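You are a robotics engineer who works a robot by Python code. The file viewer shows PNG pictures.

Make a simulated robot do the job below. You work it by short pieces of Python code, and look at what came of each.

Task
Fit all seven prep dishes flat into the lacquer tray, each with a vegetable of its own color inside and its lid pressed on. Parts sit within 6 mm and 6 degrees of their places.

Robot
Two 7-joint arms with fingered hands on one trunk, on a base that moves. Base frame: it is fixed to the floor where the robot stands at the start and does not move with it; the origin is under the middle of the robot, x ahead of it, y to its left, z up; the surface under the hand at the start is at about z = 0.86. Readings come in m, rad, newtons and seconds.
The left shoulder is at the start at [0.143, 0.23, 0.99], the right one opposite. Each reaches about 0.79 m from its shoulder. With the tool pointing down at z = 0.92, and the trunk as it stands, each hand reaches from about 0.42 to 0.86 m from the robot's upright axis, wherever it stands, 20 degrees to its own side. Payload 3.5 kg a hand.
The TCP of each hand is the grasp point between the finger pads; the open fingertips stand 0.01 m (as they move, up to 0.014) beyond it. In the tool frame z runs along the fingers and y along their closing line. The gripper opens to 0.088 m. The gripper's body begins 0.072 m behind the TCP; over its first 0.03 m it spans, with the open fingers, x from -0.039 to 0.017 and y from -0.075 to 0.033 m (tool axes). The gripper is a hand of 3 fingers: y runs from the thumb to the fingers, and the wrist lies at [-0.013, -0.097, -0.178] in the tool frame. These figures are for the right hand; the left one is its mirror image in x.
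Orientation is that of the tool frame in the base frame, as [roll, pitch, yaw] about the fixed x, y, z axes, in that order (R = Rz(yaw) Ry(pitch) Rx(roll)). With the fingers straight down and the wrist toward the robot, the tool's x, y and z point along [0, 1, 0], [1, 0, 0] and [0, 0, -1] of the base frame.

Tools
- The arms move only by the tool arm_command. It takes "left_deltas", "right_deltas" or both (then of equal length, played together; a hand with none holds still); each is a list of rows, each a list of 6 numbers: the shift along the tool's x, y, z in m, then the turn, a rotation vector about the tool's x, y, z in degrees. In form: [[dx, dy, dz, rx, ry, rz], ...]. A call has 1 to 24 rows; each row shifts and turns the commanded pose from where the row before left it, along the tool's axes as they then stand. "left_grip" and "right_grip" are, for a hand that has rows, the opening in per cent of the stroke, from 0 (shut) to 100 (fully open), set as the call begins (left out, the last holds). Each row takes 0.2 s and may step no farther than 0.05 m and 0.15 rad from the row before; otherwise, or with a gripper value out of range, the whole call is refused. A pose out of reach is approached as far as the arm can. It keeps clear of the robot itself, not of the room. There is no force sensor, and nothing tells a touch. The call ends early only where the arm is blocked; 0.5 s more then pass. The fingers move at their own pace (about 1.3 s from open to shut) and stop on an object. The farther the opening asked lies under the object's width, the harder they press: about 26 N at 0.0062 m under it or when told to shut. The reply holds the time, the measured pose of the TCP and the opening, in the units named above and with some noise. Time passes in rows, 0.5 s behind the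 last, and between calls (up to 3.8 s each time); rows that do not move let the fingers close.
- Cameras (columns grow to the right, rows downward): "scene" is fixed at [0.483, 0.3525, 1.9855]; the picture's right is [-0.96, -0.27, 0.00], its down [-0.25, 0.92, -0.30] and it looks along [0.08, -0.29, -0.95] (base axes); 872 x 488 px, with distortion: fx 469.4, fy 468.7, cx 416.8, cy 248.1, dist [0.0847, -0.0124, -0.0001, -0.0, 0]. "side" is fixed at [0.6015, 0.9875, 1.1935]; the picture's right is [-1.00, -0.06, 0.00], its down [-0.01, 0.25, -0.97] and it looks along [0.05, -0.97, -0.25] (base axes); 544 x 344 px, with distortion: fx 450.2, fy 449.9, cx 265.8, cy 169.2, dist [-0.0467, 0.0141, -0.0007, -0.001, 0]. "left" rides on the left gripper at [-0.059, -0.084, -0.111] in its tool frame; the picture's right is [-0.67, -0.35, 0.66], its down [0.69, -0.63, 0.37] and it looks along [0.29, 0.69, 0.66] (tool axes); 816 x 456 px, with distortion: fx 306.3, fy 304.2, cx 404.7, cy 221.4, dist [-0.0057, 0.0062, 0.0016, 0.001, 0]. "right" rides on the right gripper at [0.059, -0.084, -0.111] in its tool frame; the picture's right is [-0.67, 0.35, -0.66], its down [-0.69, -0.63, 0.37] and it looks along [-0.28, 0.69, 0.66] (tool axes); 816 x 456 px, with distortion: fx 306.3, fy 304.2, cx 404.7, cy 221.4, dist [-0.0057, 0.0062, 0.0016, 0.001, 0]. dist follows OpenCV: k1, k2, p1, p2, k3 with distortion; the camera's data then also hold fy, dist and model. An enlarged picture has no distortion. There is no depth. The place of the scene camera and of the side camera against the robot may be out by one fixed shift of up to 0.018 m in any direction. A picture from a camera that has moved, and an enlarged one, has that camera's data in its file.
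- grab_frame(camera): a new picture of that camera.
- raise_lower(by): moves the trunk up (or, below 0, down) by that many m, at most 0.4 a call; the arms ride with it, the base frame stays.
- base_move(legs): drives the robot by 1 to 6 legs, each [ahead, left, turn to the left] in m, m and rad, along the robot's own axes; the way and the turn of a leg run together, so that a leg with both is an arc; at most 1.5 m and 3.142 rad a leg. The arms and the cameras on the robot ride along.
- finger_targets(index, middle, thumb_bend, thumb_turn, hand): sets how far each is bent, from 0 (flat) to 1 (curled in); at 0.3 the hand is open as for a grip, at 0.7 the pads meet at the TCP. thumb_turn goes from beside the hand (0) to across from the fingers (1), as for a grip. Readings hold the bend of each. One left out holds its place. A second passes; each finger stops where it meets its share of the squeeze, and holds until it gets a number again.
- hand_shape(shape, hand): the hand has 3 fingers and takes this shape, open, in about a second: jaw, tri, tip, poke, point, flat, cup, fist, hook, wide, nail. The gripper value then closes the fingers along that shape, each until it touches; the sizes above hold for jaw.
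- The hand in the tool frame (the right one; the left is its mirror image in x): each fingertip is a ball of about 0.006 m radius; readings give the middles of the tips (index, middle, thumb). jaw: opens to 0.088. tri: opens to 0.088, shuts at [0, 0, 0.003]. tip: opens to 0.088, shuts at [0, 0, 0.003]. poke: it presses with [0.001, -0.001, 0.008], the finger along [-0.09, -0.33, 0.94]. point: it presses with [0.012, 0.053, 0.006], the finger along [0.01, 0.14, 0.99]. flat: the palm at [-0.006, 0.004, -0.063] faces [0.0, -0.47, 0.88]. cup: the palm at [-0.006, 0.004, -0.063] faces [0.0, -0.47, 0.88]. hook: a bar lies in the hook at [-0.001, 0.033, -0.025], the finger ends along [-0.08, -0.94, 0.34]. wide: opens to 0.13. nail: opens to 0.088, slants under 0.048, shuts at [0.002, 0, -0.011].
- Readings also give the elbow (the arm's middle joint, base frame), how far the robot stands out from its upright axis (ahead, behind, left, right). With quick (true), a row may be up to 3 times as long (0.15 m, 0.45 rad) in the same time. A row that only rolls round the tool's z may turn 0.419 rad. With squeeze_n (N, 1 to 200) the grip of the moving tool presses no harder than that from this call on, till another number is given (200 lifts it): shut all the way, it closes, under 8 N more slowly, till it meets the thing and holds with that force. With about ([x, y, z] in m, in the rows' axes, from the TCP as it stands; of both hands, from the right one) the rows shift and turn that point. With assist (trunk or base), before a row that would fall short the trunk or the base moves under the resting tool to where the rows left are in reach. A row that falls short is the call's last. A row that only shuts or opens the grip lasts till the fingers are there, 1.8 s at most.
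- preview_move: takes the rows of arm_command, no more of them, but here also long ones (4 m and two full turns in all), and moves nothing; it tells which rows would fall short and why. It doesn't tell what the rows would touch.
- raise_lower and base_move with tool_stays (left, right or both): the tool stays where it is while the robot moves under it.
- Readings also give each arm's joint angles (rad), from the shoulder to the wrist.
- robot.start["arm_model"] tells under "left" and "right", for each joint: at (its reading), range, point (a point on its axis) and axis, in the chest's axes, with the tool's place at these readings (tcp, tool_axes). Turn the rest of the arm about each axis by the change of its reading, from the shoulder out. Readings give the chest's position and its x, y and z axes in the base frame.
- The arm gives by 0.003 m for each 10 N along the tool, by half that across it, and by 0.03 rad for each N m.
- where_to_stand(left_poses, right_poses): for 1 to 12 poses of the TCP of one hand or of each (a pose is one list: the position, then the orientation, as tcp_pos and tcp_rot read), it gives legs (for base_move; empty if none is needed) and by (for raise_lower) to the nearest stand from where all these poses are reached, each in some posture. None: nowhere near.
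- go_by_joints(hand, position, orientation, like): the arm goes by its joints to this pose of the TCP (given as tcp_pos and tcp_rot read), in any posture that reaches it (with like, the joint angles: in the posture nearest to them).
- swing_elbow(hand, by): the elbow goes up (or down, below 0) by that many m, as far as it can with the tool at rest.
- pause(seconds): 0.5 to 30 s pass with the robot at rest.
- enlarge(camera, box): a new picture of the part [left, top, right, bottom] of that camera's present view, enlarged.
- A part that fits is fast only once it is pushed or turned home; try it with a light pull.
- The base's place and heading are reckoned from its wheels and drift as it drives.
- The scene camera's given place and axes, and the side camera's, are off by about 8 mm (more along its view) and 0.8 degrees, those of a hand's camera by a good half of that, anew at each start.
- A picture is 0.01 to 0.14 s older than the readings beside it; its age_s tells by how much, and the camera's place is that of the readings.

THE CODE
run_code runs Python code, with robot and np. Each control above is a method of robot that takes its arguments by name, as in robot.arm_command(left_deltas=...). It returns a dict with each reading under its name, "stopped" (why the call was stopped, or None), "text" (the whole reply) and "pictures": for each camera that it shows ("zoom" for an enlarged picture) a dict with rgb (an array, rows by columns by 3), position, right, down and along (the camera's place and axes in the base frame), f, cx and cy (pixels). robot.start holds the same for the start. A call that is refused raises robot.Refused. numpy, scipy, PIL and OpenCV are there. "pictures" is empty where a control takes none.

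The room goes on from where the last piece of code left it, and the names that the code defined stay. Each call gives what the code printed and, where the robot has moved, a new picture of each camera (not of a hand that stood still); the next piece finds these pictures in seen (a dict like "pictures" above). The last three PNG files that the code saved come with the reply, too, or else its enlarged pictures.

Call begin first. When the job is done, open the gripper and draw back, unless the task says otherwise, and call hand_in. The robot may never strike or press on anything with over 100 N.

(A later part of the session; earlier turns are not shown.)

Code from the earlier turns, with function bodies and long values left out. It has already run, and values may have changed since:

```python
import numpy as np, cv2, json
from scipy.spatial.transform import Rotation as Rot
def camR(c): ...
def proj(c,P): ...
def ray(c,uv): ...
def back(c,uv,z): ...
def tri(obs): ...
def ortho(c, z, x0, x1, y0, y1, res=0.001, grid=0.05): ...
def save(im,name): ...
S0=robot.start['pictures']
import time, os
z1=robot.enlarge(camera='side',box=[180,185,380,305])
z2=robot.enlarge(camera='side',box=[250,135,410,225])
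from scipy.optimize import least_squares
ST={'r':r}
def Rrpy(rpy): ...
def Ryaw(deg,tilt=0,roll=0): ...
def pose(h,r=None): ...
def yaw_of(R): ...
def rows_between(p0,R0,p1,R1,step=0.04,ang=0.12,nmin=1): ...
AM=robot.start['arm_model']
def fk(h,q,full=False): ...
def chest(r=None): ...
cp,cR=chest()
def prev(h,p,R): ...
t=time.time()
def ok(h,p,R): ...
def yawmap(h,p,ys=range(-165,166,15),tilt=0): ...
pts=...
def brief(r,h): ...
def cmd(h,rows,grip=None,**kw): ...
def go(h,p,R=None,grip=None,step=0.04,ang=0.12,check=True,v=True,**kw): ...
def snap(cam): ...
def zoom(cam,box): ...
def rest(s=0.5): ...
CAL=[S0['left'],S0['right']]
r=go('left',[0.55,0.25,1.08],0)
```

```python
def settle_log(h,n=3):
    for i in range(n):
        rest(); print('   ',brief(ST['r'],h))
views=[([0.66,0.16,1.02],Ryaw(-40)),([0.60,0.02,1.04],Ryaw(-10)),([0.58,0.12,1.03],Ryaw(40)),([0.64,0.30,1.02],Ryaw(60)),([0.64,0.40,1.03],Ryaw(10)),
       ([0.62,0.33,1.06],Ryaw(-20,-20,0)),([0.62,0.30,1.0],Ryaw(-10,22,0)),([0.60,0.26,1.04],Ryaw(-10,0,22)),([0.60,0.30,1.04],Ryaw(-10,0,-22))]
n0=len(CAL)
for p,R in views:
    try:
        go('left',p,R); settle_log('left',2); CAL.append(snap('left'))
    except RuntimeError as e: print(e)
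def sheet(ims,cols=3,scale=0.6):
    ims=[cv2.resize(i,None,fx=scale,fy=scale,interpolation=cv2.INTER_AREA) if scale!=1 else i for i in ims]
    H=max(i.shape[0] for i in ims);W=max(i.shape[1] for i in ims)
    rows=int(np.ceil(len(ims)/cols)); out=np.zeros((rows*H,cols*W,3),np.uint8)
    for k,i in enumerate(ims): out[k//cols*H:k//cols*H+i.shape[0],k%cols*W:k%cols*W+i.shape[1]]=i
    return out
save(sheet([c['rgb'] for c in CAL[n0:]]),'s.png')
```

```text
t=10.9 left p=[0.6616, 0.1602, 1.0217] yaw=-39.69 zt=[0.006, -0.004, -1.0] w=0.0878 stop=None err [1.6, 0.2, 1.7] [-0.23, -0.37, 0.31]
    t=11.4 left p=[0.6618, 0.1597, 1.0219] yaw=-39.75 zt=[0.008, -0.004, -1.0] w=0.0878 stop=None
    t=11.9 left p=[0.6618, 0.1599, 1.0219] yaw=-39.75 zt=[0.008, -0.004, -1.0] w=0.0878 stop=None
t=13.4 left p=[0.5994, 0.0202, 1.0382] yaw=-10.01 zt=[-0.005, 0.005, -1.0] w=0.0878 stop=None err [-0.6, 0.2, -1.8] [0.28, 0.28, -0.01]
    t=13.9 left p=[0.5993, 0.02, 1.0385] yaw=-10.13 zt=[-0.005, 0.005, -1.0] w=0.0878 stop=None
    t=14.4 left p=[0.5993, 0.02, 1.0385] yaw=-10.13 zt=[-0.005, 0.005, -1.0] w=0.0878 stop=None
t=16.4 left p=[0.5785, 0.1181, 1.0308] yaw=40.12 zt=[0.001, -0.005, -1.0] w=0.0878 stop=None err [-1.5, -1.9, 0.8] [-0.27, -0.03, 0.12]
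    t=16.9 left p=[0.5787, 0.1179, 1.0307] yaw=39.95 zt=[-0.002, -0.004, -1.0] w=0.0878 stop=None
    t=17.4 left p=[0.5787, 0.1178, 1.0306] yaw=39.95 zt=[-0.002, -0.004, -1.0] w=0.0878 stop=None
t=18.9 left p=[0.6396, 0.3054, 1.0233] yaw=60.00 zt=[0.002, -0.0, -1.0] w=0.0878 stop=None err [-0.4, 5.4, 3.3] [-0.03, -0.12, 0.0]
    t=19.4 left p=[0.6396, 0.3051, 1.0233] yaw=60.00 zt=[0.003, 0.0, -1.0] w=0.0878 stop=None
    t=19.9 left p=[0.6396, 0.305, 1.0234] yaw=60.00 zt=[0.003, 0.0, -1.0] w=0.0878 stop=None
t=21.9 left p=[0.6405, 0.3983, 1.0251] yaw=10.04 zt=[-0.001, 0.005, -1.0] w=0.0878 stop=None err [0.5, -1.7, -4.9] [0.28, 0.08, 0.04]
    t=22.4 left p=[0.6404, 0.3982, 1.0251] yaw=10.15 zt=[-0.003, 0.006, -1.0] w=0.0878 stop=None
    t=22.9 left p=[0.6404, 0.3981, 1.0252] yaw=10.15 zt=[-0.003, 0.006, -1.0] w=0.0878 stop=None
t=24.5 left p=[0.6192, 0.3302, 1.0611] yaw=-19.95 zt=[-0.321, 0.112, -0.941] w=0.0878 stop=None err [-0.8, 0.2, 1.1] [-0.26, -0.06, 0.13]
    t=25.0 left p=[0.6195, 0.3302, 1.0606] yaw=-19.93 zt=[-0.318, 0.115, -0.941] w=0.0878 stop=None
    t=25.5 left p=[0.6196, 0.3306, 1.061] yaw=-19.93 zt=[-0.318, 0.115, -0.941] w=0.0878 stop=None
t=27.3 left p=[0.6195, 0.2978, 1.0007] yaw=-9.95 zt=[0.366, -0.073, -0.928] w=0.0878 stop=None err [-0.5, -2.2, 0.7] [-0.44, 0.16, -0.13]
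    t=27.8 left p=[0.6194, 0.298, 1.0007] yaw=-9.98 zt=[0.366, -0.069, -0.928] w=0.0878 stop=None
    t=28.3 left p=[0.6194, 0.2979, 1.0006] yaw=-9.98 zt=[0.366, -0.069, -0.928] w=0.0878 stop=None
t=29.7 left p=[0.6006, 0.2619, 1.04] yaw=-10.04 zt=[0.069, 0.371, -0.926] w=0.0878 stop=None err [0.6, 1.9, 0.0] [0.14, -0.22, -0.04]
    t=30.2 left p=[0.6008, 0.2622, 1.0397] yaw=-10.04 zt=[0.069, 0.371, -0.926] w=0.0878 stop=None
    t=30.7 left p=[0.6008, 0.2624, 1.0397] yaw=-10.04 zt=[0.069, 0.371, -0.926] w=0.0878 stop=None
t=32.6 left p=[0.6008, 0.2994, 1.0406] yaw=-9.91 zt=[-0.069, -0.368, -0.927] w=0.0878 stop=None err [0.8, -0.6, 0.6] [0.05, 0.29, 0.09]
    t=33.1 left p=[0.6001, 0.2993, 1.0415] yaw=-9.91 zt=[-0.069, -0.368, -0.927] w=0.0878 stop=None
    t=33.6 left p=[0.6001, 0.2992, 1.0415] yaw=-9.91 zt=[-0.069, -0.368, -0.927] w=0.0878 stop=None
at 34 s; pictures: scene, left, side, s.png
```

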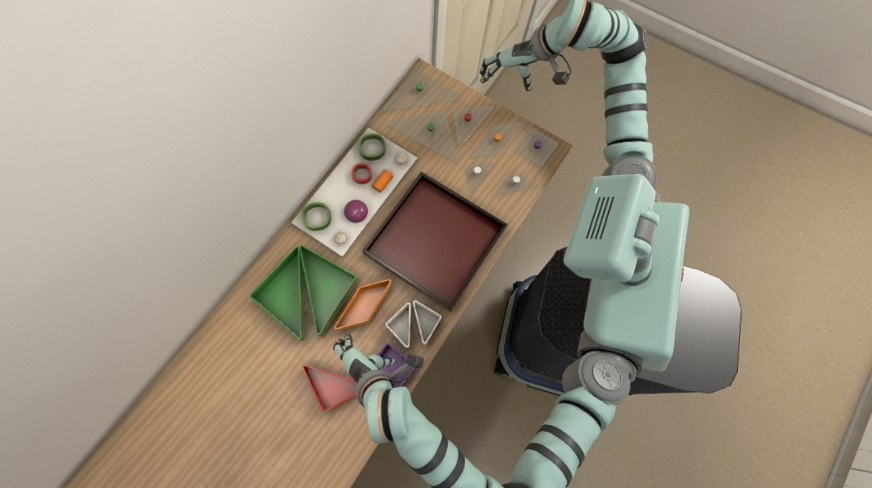

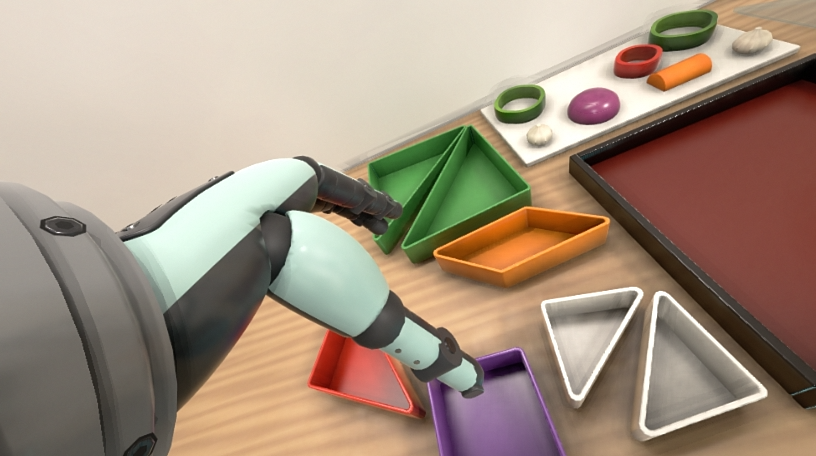

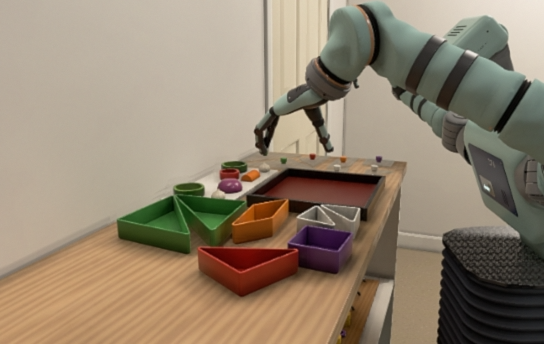

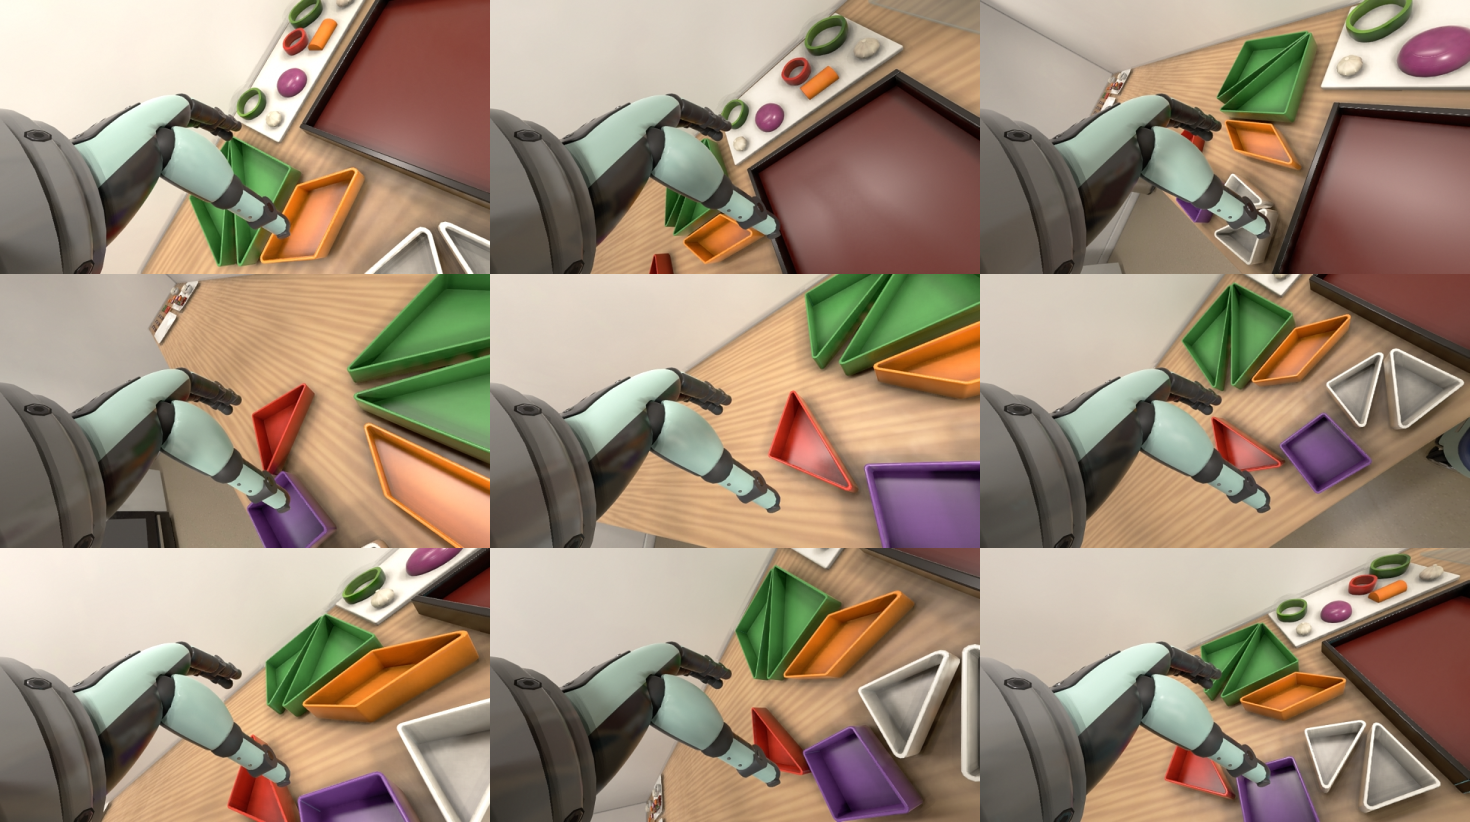

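```python
PARK={'left':([0.40,0.56,1.08],20),'right':([0.40,-0.52,1.09],10)}
go('left',*PARK['left']); rest()
go('right',*PARK['right']); rest()
FIX=[snap('scene'),snap('side')]
for b in [(240,235,390,345),(325,270,450,355),(295,335,425,420),(355,165,515,310),(285,120,425,260),(370,50,510,170),(450,115,575,205)]:
    FIX.append(zoom('scene',b))
for b in [(110,185,250,260),(190,195,370,300),(165,150,290,215),(240,160,395,230),(250,140,400,185)]:
    FIX.append(zoom('side',b))
n0=len(CAL)
views=[([0.50,-0.38,1.03],Ryaw(10)),([0.62,-0.36,1.02],Ryaw(-10)),([0.45,-0.27,1.03],Ryaw(60)),([0.60,-0.25,1.03],Ryaw(70)),([0.64,-0.18,1.02],Ryaw(20)),([0.58,-0.05,1.04],Ryaw(0)),([0.58,-0.18,1.03],Ryaw(-45)),
       ([0.58,0.06,1.04],Ryaw(30)),([0.58,0.10,1.04],Ryaw(75)),([0.60,-0.12,1.06],Ryaw(15,-20,0)),([0.60,-0.12,1.0],Ryaw(10,22,0)),([0.58,-0.12,1.04],Ryaw(10,0,22)),([0.58,-0.12,1.04],Ryaw(10,0,-22))]
for p,R in views:
    try:
        go('right',p,R); rest(1.0); CAL.append(snap('right'))
    except RuntimeError as e: print(e)
save(sheet([c['rgb'] for c in CAL[n0:]],4,0.48),'s.png')
save(sheet([c['rgb'] for c in FIX[2:9]],3,0.6),'s2.png')
```

```text
t=36.0 left p=[0.398, 0.5614, 1.0764] yaw=20.12 zt=[-0.001, -0.0, -1.0] w=0.0878 stop=None err [-2.0, 1.4, -3.6] [-0.01, 0.03, 0.12]
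t=38.8 right p=[0.4007, -0.518, 1.09] yaw=9.81 zt=[0.004, -0.001, -1.0] w=0.0873 stop=None err [0.7, 2.0, 0.0] [-0.08, -0.22, -0.19]
t=40.8 right p=[0.4965, -0.3795, 1.0282] yaw=10.21 zt=[-0.003, 0.003, -1.0] w=0.0873 stop=None err [-3.5, 0.5, -1.8] [0.2, 0.19, 0.21]
t=43.0 right p=[0.6201, -0.3597, 1.02] yaw=-10.02 zt=[-0.002, -0.003, -1.0] w=0.0876 stop=None err [0.1, 0.3, 0.0] [-0.15, 0.12, -0.02]
t=46.7 right p=[0.4494, -0.2738, 1.0299] yaw=60.00 zt=[0.004, -0.001, -1.0] w=0.0876 stop=None err [-0.6, -3.8, -0.1] [-0.04, -0.24, 0.0]
t=49.1 right p=[0.5982, -0.2496, 1.0316] yaw=70.20 zt=[-0.007, -0.0, -1.0] w=0.0876 stop=None err [-1.8, 0.4, 1.6] [-0.02, 0.37, 0.2]
t=52.9 right p=[0.6411, -0.1791, 1.0207] yaw=19.95 zt=[0.008, 0.003, -1.0] w=0.0876 stop=None err [1.1, 0.9, 0.7] [0.17, -0.46, -0.05]
t=55.2 right p=[0.5792, -0.0501, 1.0403] yaw=0.13 zt=[-0.002, -0.001, -1.0] w=0.0876 stop=None err [-0.8, -0.1, 0.3] [-0.06, 0.09, 0.13]
t=57.9 right p=[0.5788, -0.1801, 1.028] yaw=-45.14 zt=[0.003, 0.0, -1.0] w=0.0876 stop=None err [-1.2, -0.1, -2.0] [0.02, -0.15, -0.14]
t=61.8 right p=[0.5789, 0.0579, 1.0413] yaw=30.03 zt=[-0.003, 0.004, -1.0] w=0.0876 stop=None err [-1.1, -2.1, 1.3] [0.23, 0.17, 0.03]
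t=64.6 right p=[0.5811, 0.1011, 1.0392] yaw=74.96 zt=[-0.007, -0.002, -1.0] w=0.0876 stop=None err [1.1, 1.1, -0.8] [-0.11, 0.39, -0.04]
t=68.1 right p=[0.6006, -0.1187, 1.0607] yaw=15.33 zt=[-0.326, -0.088, -0.941] w=0.0876 stop=None err [0.6, 1.3, 0.7] [0.12, -0.23, 0.31]
t=70.8 right p=[0.6015, -0.1226, 1.0016] yaw=9.85 zt=[0.364, 0.061, -0.93] w=0.0876 stop=None err [1.5, -2.6, 1.6] [-0.18, 0.34, -0.19]
t=73.2 right p=[0.5801, -0.1183, 1.0396] yaw=10.19 zt=[-0.068, 0.368, -0.927] w=0.0876 stop=None err [0.1, 1.7, -0.4] [-0.01, 0.08, 0.19]
t=76.0 right p=[0.5787, -0.1198, 1.0407] yaw=10.09 zt=[0.065, -0.367, -0.928] w=0.0876 stop=None err [-1.3, 0.2, 0.7] [0.11, 0.04, 0.09]
at 77 s; pictures: scene, right, left, side, s.png, s2.png
```

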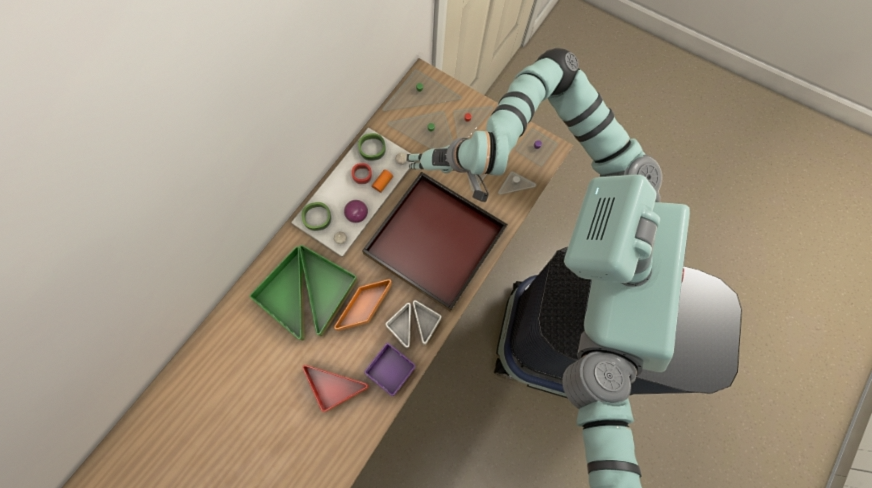

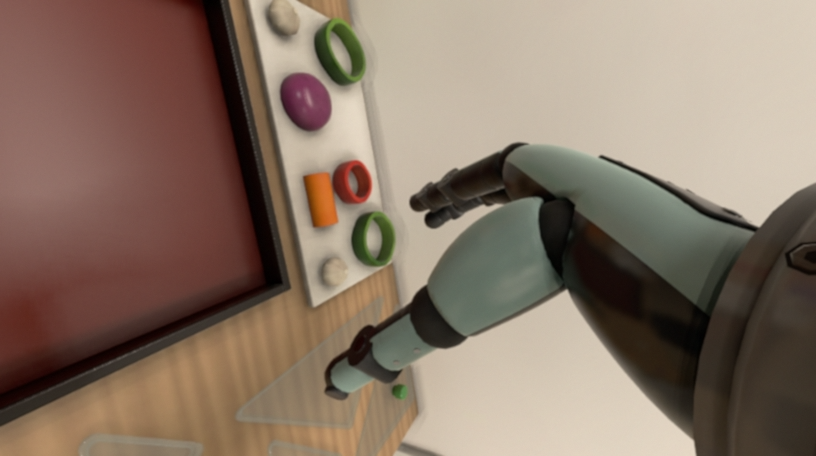

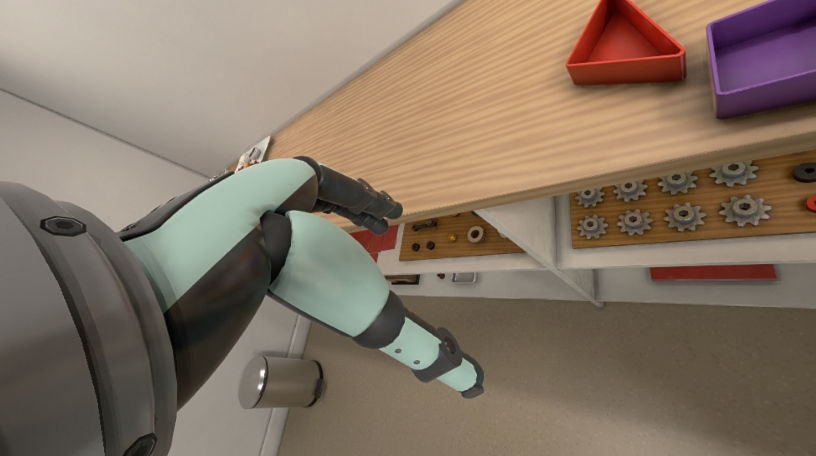

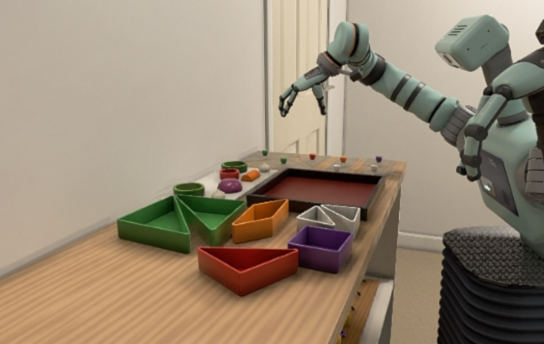

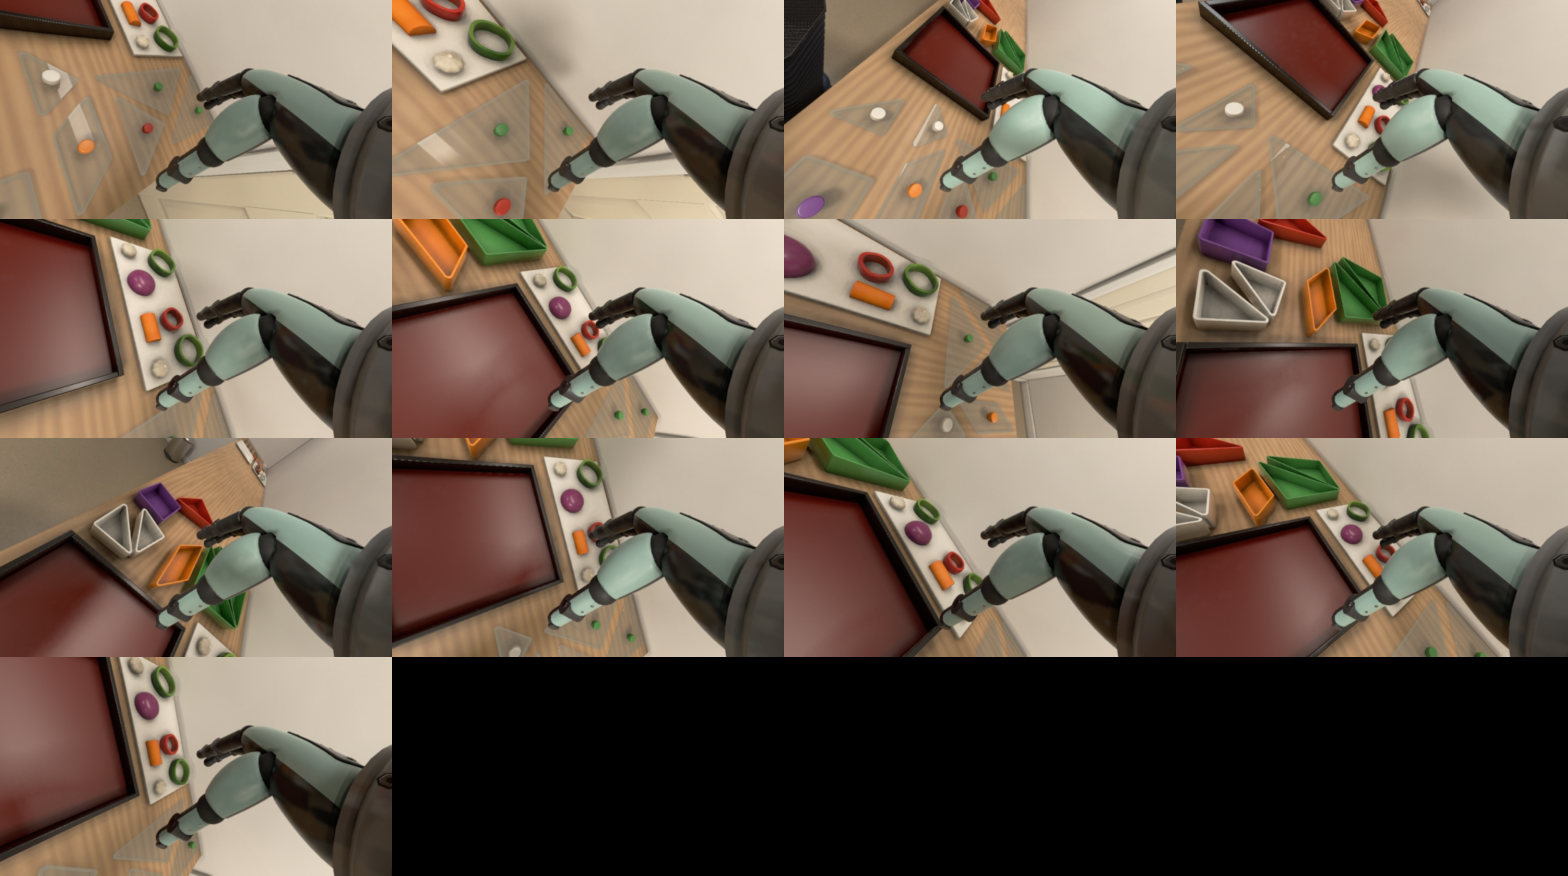

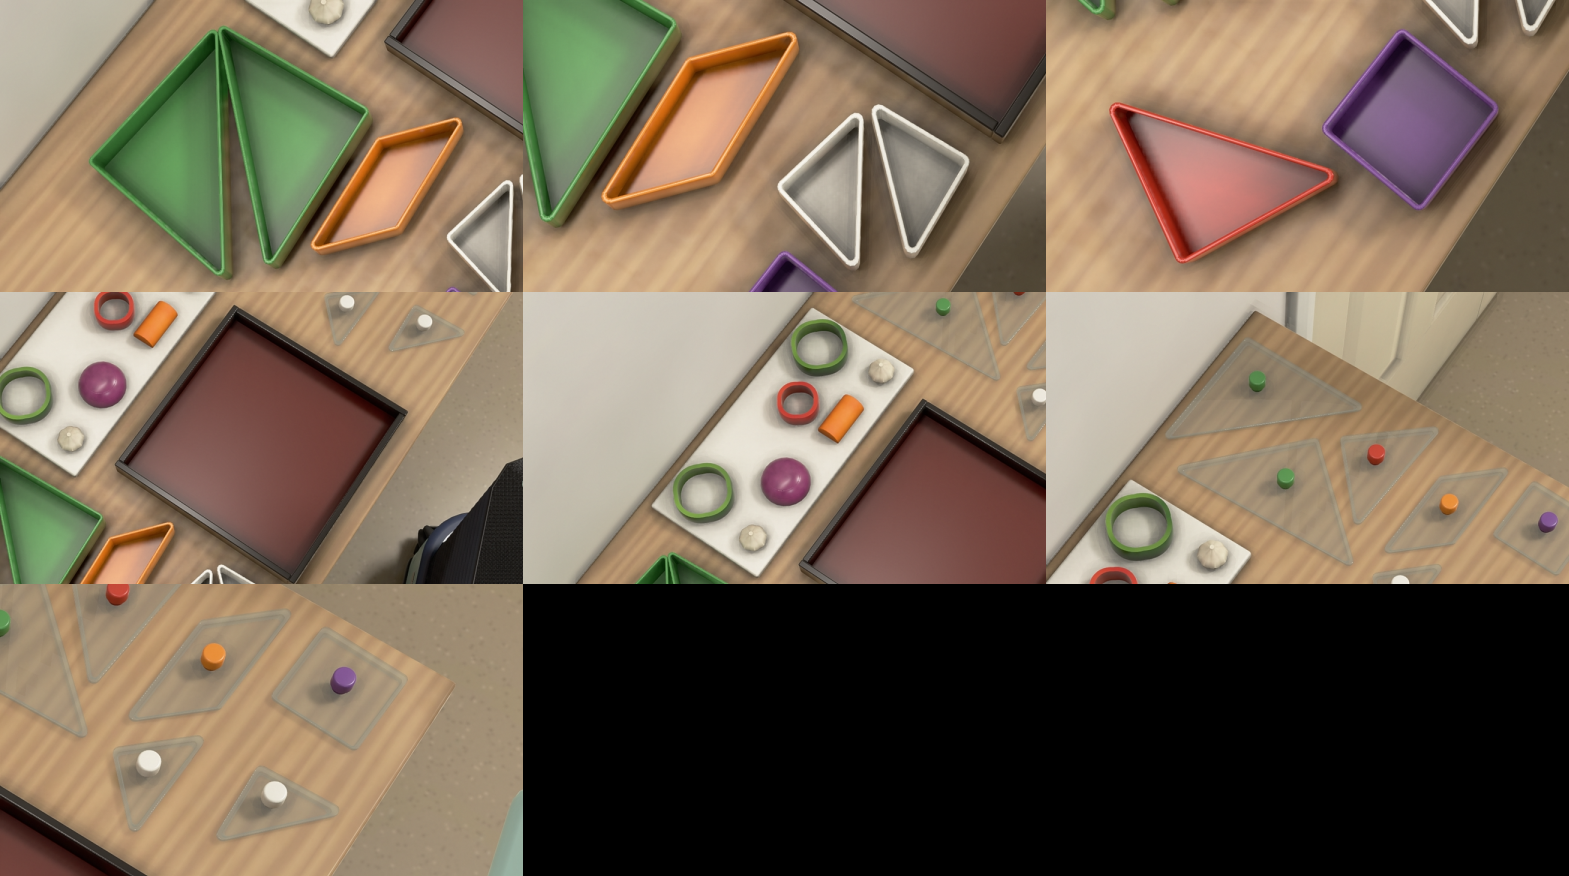

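```python
go('right',*PARK['right'])
DL={k:np.zeros(6) for k in ('scene','side','left','right')}
def corr(c,d=None,e=None):
    d=DL[c['cam']] if d is None else d
    if e is not None: d=d+e
    Rn=camR(c) # rows = axes
    o=dict(c); o['position']=c['position']+Rn.T@d[:3]
    Rt=(Rn.T@Rot.from_rotvec(d[3:]).as_matrix()).T
    o['right'],o['down'],o['along']=Rt
    return o
sz=dict(S0['scene']); sz.pop('dist'); sz.pop('fy'); sz.update(f=1148.0,cx=476.4,cy=335.8)
sd1=z1['pictures']['zoom']; sd2=z2['pictures']['zoom']; sd1['cam']=sd2['cam']='side'
LL=CAL[13]; RL=CAL[-1]
OB={'BNL':[(sz,(295,354)),(CAL[0],(493,185)),(CAL[2],(554,117)),(CAL[3],(476,82)),(LL,(528,162))],
'BNR':[(sz,(477,114)),(CAL[1],(271,155)),(RL,(312,305)),(LL,(799,47))],
'BFL':[(sz,(171,274)),(CAL[0],(466,117)),(CAL[2],(513,54)),(LL,(481,109))],
'BFR':[(sz,(358,43)),(CAL[1],(355,133))],
'TFL':[(sz,(344,342)),(CAL[0],(517,186)),(CAL[2],(592,106)),(LL,(570,156)),(CAL[3],(499,48)),(sd1,(179,35))],
'TFR':[(sz,(488,149)),(CAL[1],(228,122)),(CAL[0],(804,35)),(RL,(290,285)),(sd2,(128,130)),(CAL[4],(425,69))],
'TNL':[(sz,(556,483)),(CAL[0],(619,424)),(CAL[2],(779,356)),(sd2,(398,268)),(sd1,(509,72)),(CAL[4],(673,121))],
'TNR':[(sz,(698,279)),(sd2,(459,158))],
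'PNL':[(CAL[4],(768,331)),(sd1,(429,190)),(CAL[3],(534,335))],
}
OB.pop('PNL')
names=list(OB); cams=list(DL)
P0=np.array([tri(OB[n])[0] for n in names])
def res(x):
    D={k:x[6*i:6*i+6] for i,k in enumerate(cams)}; P=x[24:].reshape(-1,3); o=[]
    for n,p in zip(names,P):
        for c,uv in OB[n]: o+=list((proj(corr(c,D[c['cam']]),p)-uv)/1.5)
    for k in cams: o+=list(D[k][:3]/(0.012 if k in('scene','side') else 0.004))+list(D[k][3:]/(0.012 if k in('scene','side') else 0.007))
    o+=list((P[:4,2]-P[:4,2].mean())/0.0005)+list((P[4:,2]-P[4:,2].mean())/0.0005)
    return np.array(o)
s=least_squares(res,np.r_[np.zeros(24),P0.ravel()],loss='soft_l1',x_scale=0.01)
for i,k in enumerate(cams): DL[k]=s.x[6*i:6*i+6]; print(k,np.round(DL[k]*1000,1))
PP=dict(zip(names,s.x[24:].reshape(-1,3)))
for n in names: print(n,np.round(PP[n],4),[np.round(proj(corr(c),PP[n])-uv,1).tolist() for c,uv in OB[n]])
save(ortho(corr(FIX[0]),0.90,0.4,0.95,0.0,0.55,res=0.0006),'o1.png')
```

```text
t=79.9 right p=[0.3992, -0.5197, 1.0933] yaw=10.27 zt=[-0.007, -0.003, -1.0] w=0.0876 stop=None err [-0.8, 0.3, 3.3] [-0.19, 0.41, 0.27]
scene [ 1.   1.1  2.3 -4.4 -3.7 -1.9]
side [-5.5 13.2 10.7  1.1 -2.8  9.9]
left [-2.   0.6 -6.2 -5.7 -2.7 -2.4]
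right [ 0.9  7.7  2.2 -5.8  1.6 -3.1]
BNL [0.7499 0.0884 0.8647] [[0.4, 0.4], [0.3, -0.2], [-0.1, -0.4], [-2.9, -1.9], [-0.1, 1.5]]
BNR [ 0.6453 -0.2222  0.8647] [[-0.0, 0.3], [-0.0, 0.3], [0.4, -0.3], [0.2, -0.0]]
BFL [0.9018 0.0398 0.8648] [[0.0, -0.6], [0.7, 0.2], [-0.1, 0.3], [-0.6, 0.8]]
BFR [ 0.7959 -0.2714  0.8648] [[-0.1, 0.1], [-0.0, 0.3]]
TFL [0.7026 0.0685 0.8894] [[-0.9, -0.9], [-0.5, -0.4], [-1.2, 0.4], [0.7, -1.1], [0.2, 0.5], [2.8, 0.2]]
TFR [ 0.6189 -0.1732  0.8894] [[0.6, 0.4], [-0.1, 0.4], [-0.4, -0.0], [-0.1, 0.1], [-1.6, -0.6], [1.7, -2.0]]
TNL [0.4612 0.1501 0.8895] [[1.5, 1.2], [-0.4, 1.5], [0.9, -1.4], [-0.3, 0.0], [-1.0, 0.1], [-0.0, 1.2]]
TNR [ 0.3781 -0.0908  0.8895] [[-1.8, -0.8], [1.1, 0.3]]
at 80 s; pictures: scene, right, side, o1.png
```

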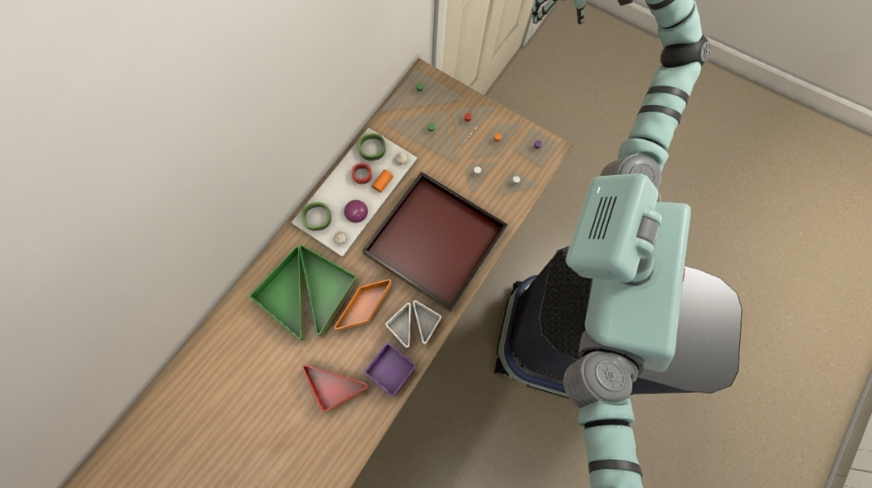

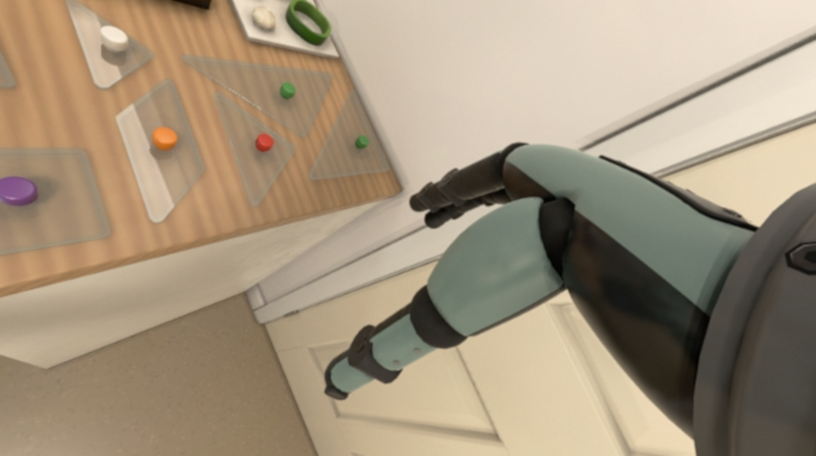

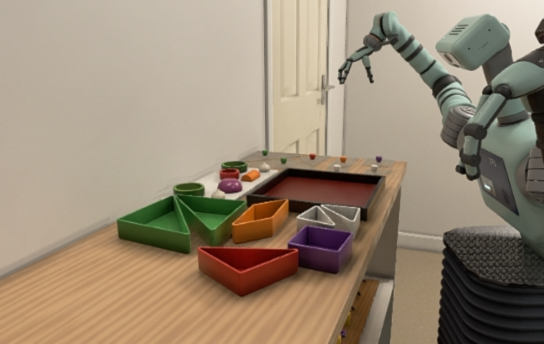

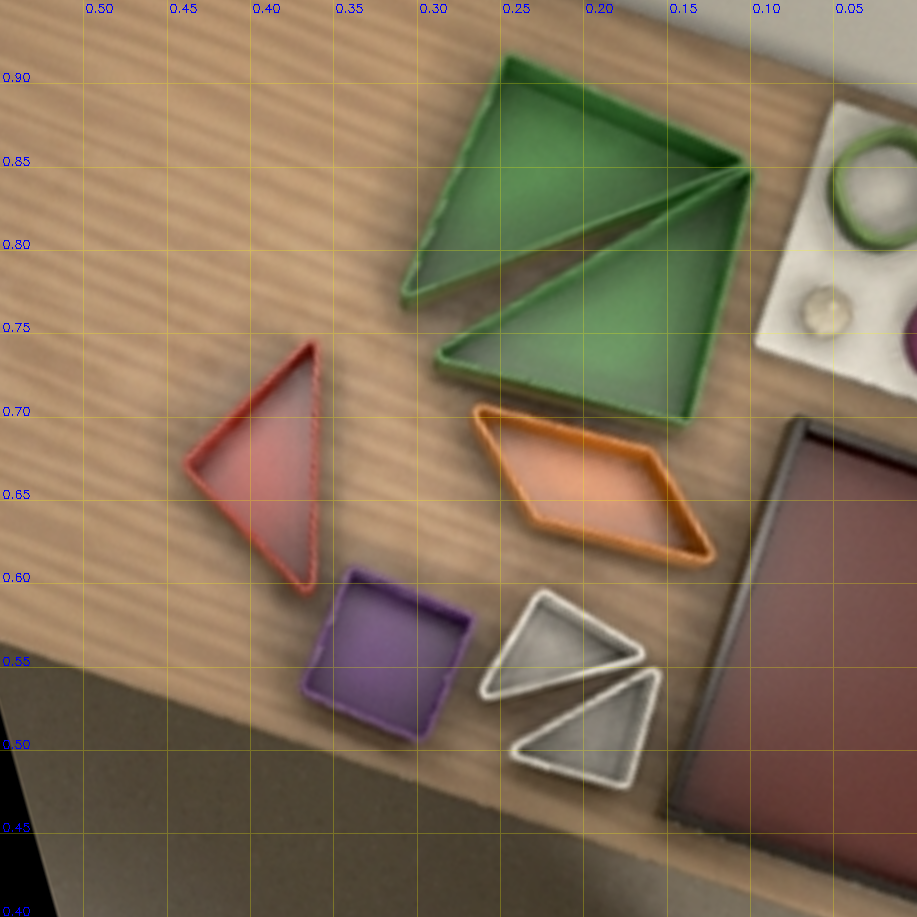

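```python
from scipy.ndimage import map_coordinates, gaussian_filter
from scipy.sparse import lil_matrix
def canon(kind,L):
    if kind in('L','M','S'):
        c={'L':L,'M':L/2**.5,'S':L/2}[kind]; return np.array([[-c/2,-c/6],[c/2,-c/6],[0,c/3]])
    if kind=='Q':
        a=L/8**.5/2; return np.array([[-a,-a],[a,-a],[a,a],[-a,a]])
    if kind=='P':  # long sides along x
        u=L/8; return np.array([[-3*u,-u],[u,-u],[3*u,u],[-u,u]])
    if kind=='Pm':
        u=L/8; return np.array([[-u,-u],[3*u,-u],[u,u],[-3*u,u]])
def normals(V):
    E=np.roll(V,-1,0)-V; E=E/np.linalg.norm(E,axis=1)[:,None]; return np.c_[E[:,1],-E[:,0]]
def inset(V,g):
    N=normals(V); Np=np.roll(N,1,0)
    return V-g*(N+Np)/(1+np.sum(N*Np,1))[:,None]
def outline(V,g,rc,ns,nc=3):
    W=inset(V,g+rc); N=normals(V); P=[];Nn=[]
    n=len(V)
    for i in range(n):
        a0=np.arctan2(N[i-1,1],N[i-1,0]); a1=np.arctan2(N[i,1],N[i,0]); da=(a1-a0)%(2*np.pi)
        if nc:
            a=a0+da*(np.arange(nc)+0.5)/nc; nn=np.c_[np.cos(a),np.sin(a)]; P.append(W[i]+rc*nn); Nn.append(nn)
        t=((np.arange(ns[i])+0.5)/ns[i])[:,None]
        P.append(W[i]*(1-t)+W[(i+1)%n]*t+rc*N[i]); Nn.append(np.tile(N[i],(ns[i],1)))
    return np.vstack(P),np.vstack(Nn)
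def R2(t): return np.array([[np.cos(t),-np.sin(t)],[np.sin(t),np.cos(t)]])
def place(V,p): return V@R2(p[2]).T+p[:2]
def procr(V,W):
    best=None; W=np.array(W,float)
    for WW in (W,W[::-1]):
      for k in range(len(V)):
        X=np.roll(WW,k,0); a=V-V.mean(0); b=X-X.mean(0)
        t=np.arctan2(np.sum(a[:,0]*b[:,1]-a[:,1]*b[:,0]),np.sum(a*b)); p=np.r_[X.mean(0)-R2(t)@V.mean(0),t]
        e=np.abs(place(V,p)-X).max()
        if best is None or e<best[0]-1e-9: best=(e,p)
    return best
init={'G1':('L',[(0.918,0.247),(0.854,0.099),(0.766,0.31)]),'G2':('L',[(0.694,0.136),(0.851,0.096),(0.733,0.293)]),
'R':('M',[(0.671,0.442),(0.749,0.358),(0.590,0.362)]),'O':('P',[(0.709,0.268),(0.68,0.157),(0.610,0.118),(0.635,0.231)]),
'P':('Q',[(0.611,0.340),(0.581,0.264),(0.504,0.295),(0.535,0.371)]),'W1':('S',[(0.597,0.225),(0.556,0.160),(0.529,0.264)]),'W2':('S',[(0.476,0.171),(0.551,0.152),(0.498,0.247)])}
print(procr(canon('P',0.236),init['O'][1]),procr(canon('Pm',0.236),init['O'][1]))
KIND={k:v[0] for k,v in init.items()}
if procr(canon('Pm',0.236),init['O'][1])[0]<procr(canon('P',0.236),init['O'][1])[0]: KIND['O']='Pm'
POS={k:procr(canon(KIND[k],0.236),v[1])[1] for k,v in init.items()}
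def rect(a,b): return np.array([[-a,-b],[a,-b],[a,b],[-a,b]])/2
POS['T']=np.r_[np.mean([PP[n][:2] for n in names[4:]],0),np.radians(-19)]
POS['B']=np.r_[np.mean([PP[n][:2] for n in names[:4]],0),np.radians(-18.3)]
GP=dict(zt=0.858,H=0.038,L=0.238,g=0.0025,rc=0.004,Ta=0.256,Tb=0.256,TH=0.031,Ba=0.159,Bb=0.328,BH=0.007,tw=0.003)
def geom(n,G):
    if n=='T': return rect(G['Ta'],G['Tb']),0,0.0015,G['zt'],G['zt']+G['TH']
    if n=='B': return rect(G['Ba'],G['Bb']),0,0.0015,G['zt'],G['zt']+G['BH']
    z0=G['zt']+ZOFF.get(n,0)
    return canon(KIND[n],G['L']),G['g'],G['rc'],z0,z0+G['H']
ZOFF={}
NS={}
for n in POS:
    V=geom(n,GP)[0]; NS[n]=[max(3,int(np.linalg.norm(V[(i+1)%len(V)]-V[i])/0.006)) for i in range(len(V))]
def outl(n,G,p):
    V,g,rc,z0,z1=geom(n,G); P,N=outline(V,g,rc,NS[n],3 if n not in 'TB' else 0)
    return place(P,p),N@R2(p[2]).T,z0,z1
def draw(c,objs=None,G=None,POSx=None,sc=1):
    G=G or GP; POSx=POSx or POS
    im=cv2.resize(c['rgb'],None,fx=sc,fy=sc,interpolation=cv2.INTER_CUBIC) if sc!=1 else c['rgb'].copy()
    for n in (objs or POSx):
        P,N,z0,z1=outl(n,G,POSx[n])
        for z,col in((z1,(0,255,255)),(z0,(255,0,255))):
            X=np.c_[P,np.full(len(P),z)]; uv=(proj(c,X)+0.5)*sc-0.5
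            vis=np.ones(len(P),bool) if z==z1 else np.sum((X-c['position'])[:,:2]*N,1)<0
            for (u,v),s in zip(uv,vis):
                if s and abs(u)<5000 and abs(v)<5000: cv2.circle(im,(int(u*16),int(v*16)),16,col,-1,cv2.LINE_AA,4)
    return im
# hand masks from low variance
def handmask(cam):
    A=np.array([c['rgb'] for c in CAL if c['cam']==cam]).astype(float)
    return A
HM={}
m=np.zeros((456,816),np.uint8)
cv2.fillPoly(m,[np.array([(0,172),(60,185),(125,220),(220,165),(300,148),(335,165),(400,192),(412,218),(392,243),(362,240),(398,285),(412,305),(455,325),(492,368),(490,398),(466,408),(440,388),(410,385),(350,348),(270,300),(235,360),(185,415),(182,456),(0,456)])],1); HM['left']=m
m=np.zeros((456,816),np.uint8)
cv2.fillPoly(m,[np.array([(816,172),(755,215),(660,160),(600,145),(515,134),(485,152),(415,185),(402,205),(425,235),(455,230),(420,280),(400,300),(352,325),(316,372),(320,398),(345,408),(372,390),(400,388),(470,345),(565,300),(610,370),(685,440),(690,456),(816,456)])],1); HM['right']=m
save(draw(corr(CAL[2])),'a.png'); save(draw(corr(FIX[3])),'b.png'); save(draw(corr(FIX[10])),'c.png')
```

```text
(np.float64(0.026446280762127267), array([ 0.6585   ,  0.1935   , -2.6243513])) (np.float64(0.003563494746715079), array([ 0.6585    ,  0.1935    , -1.82841477]))
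at 80 s; pictures: a.png, b.png, c.png
```

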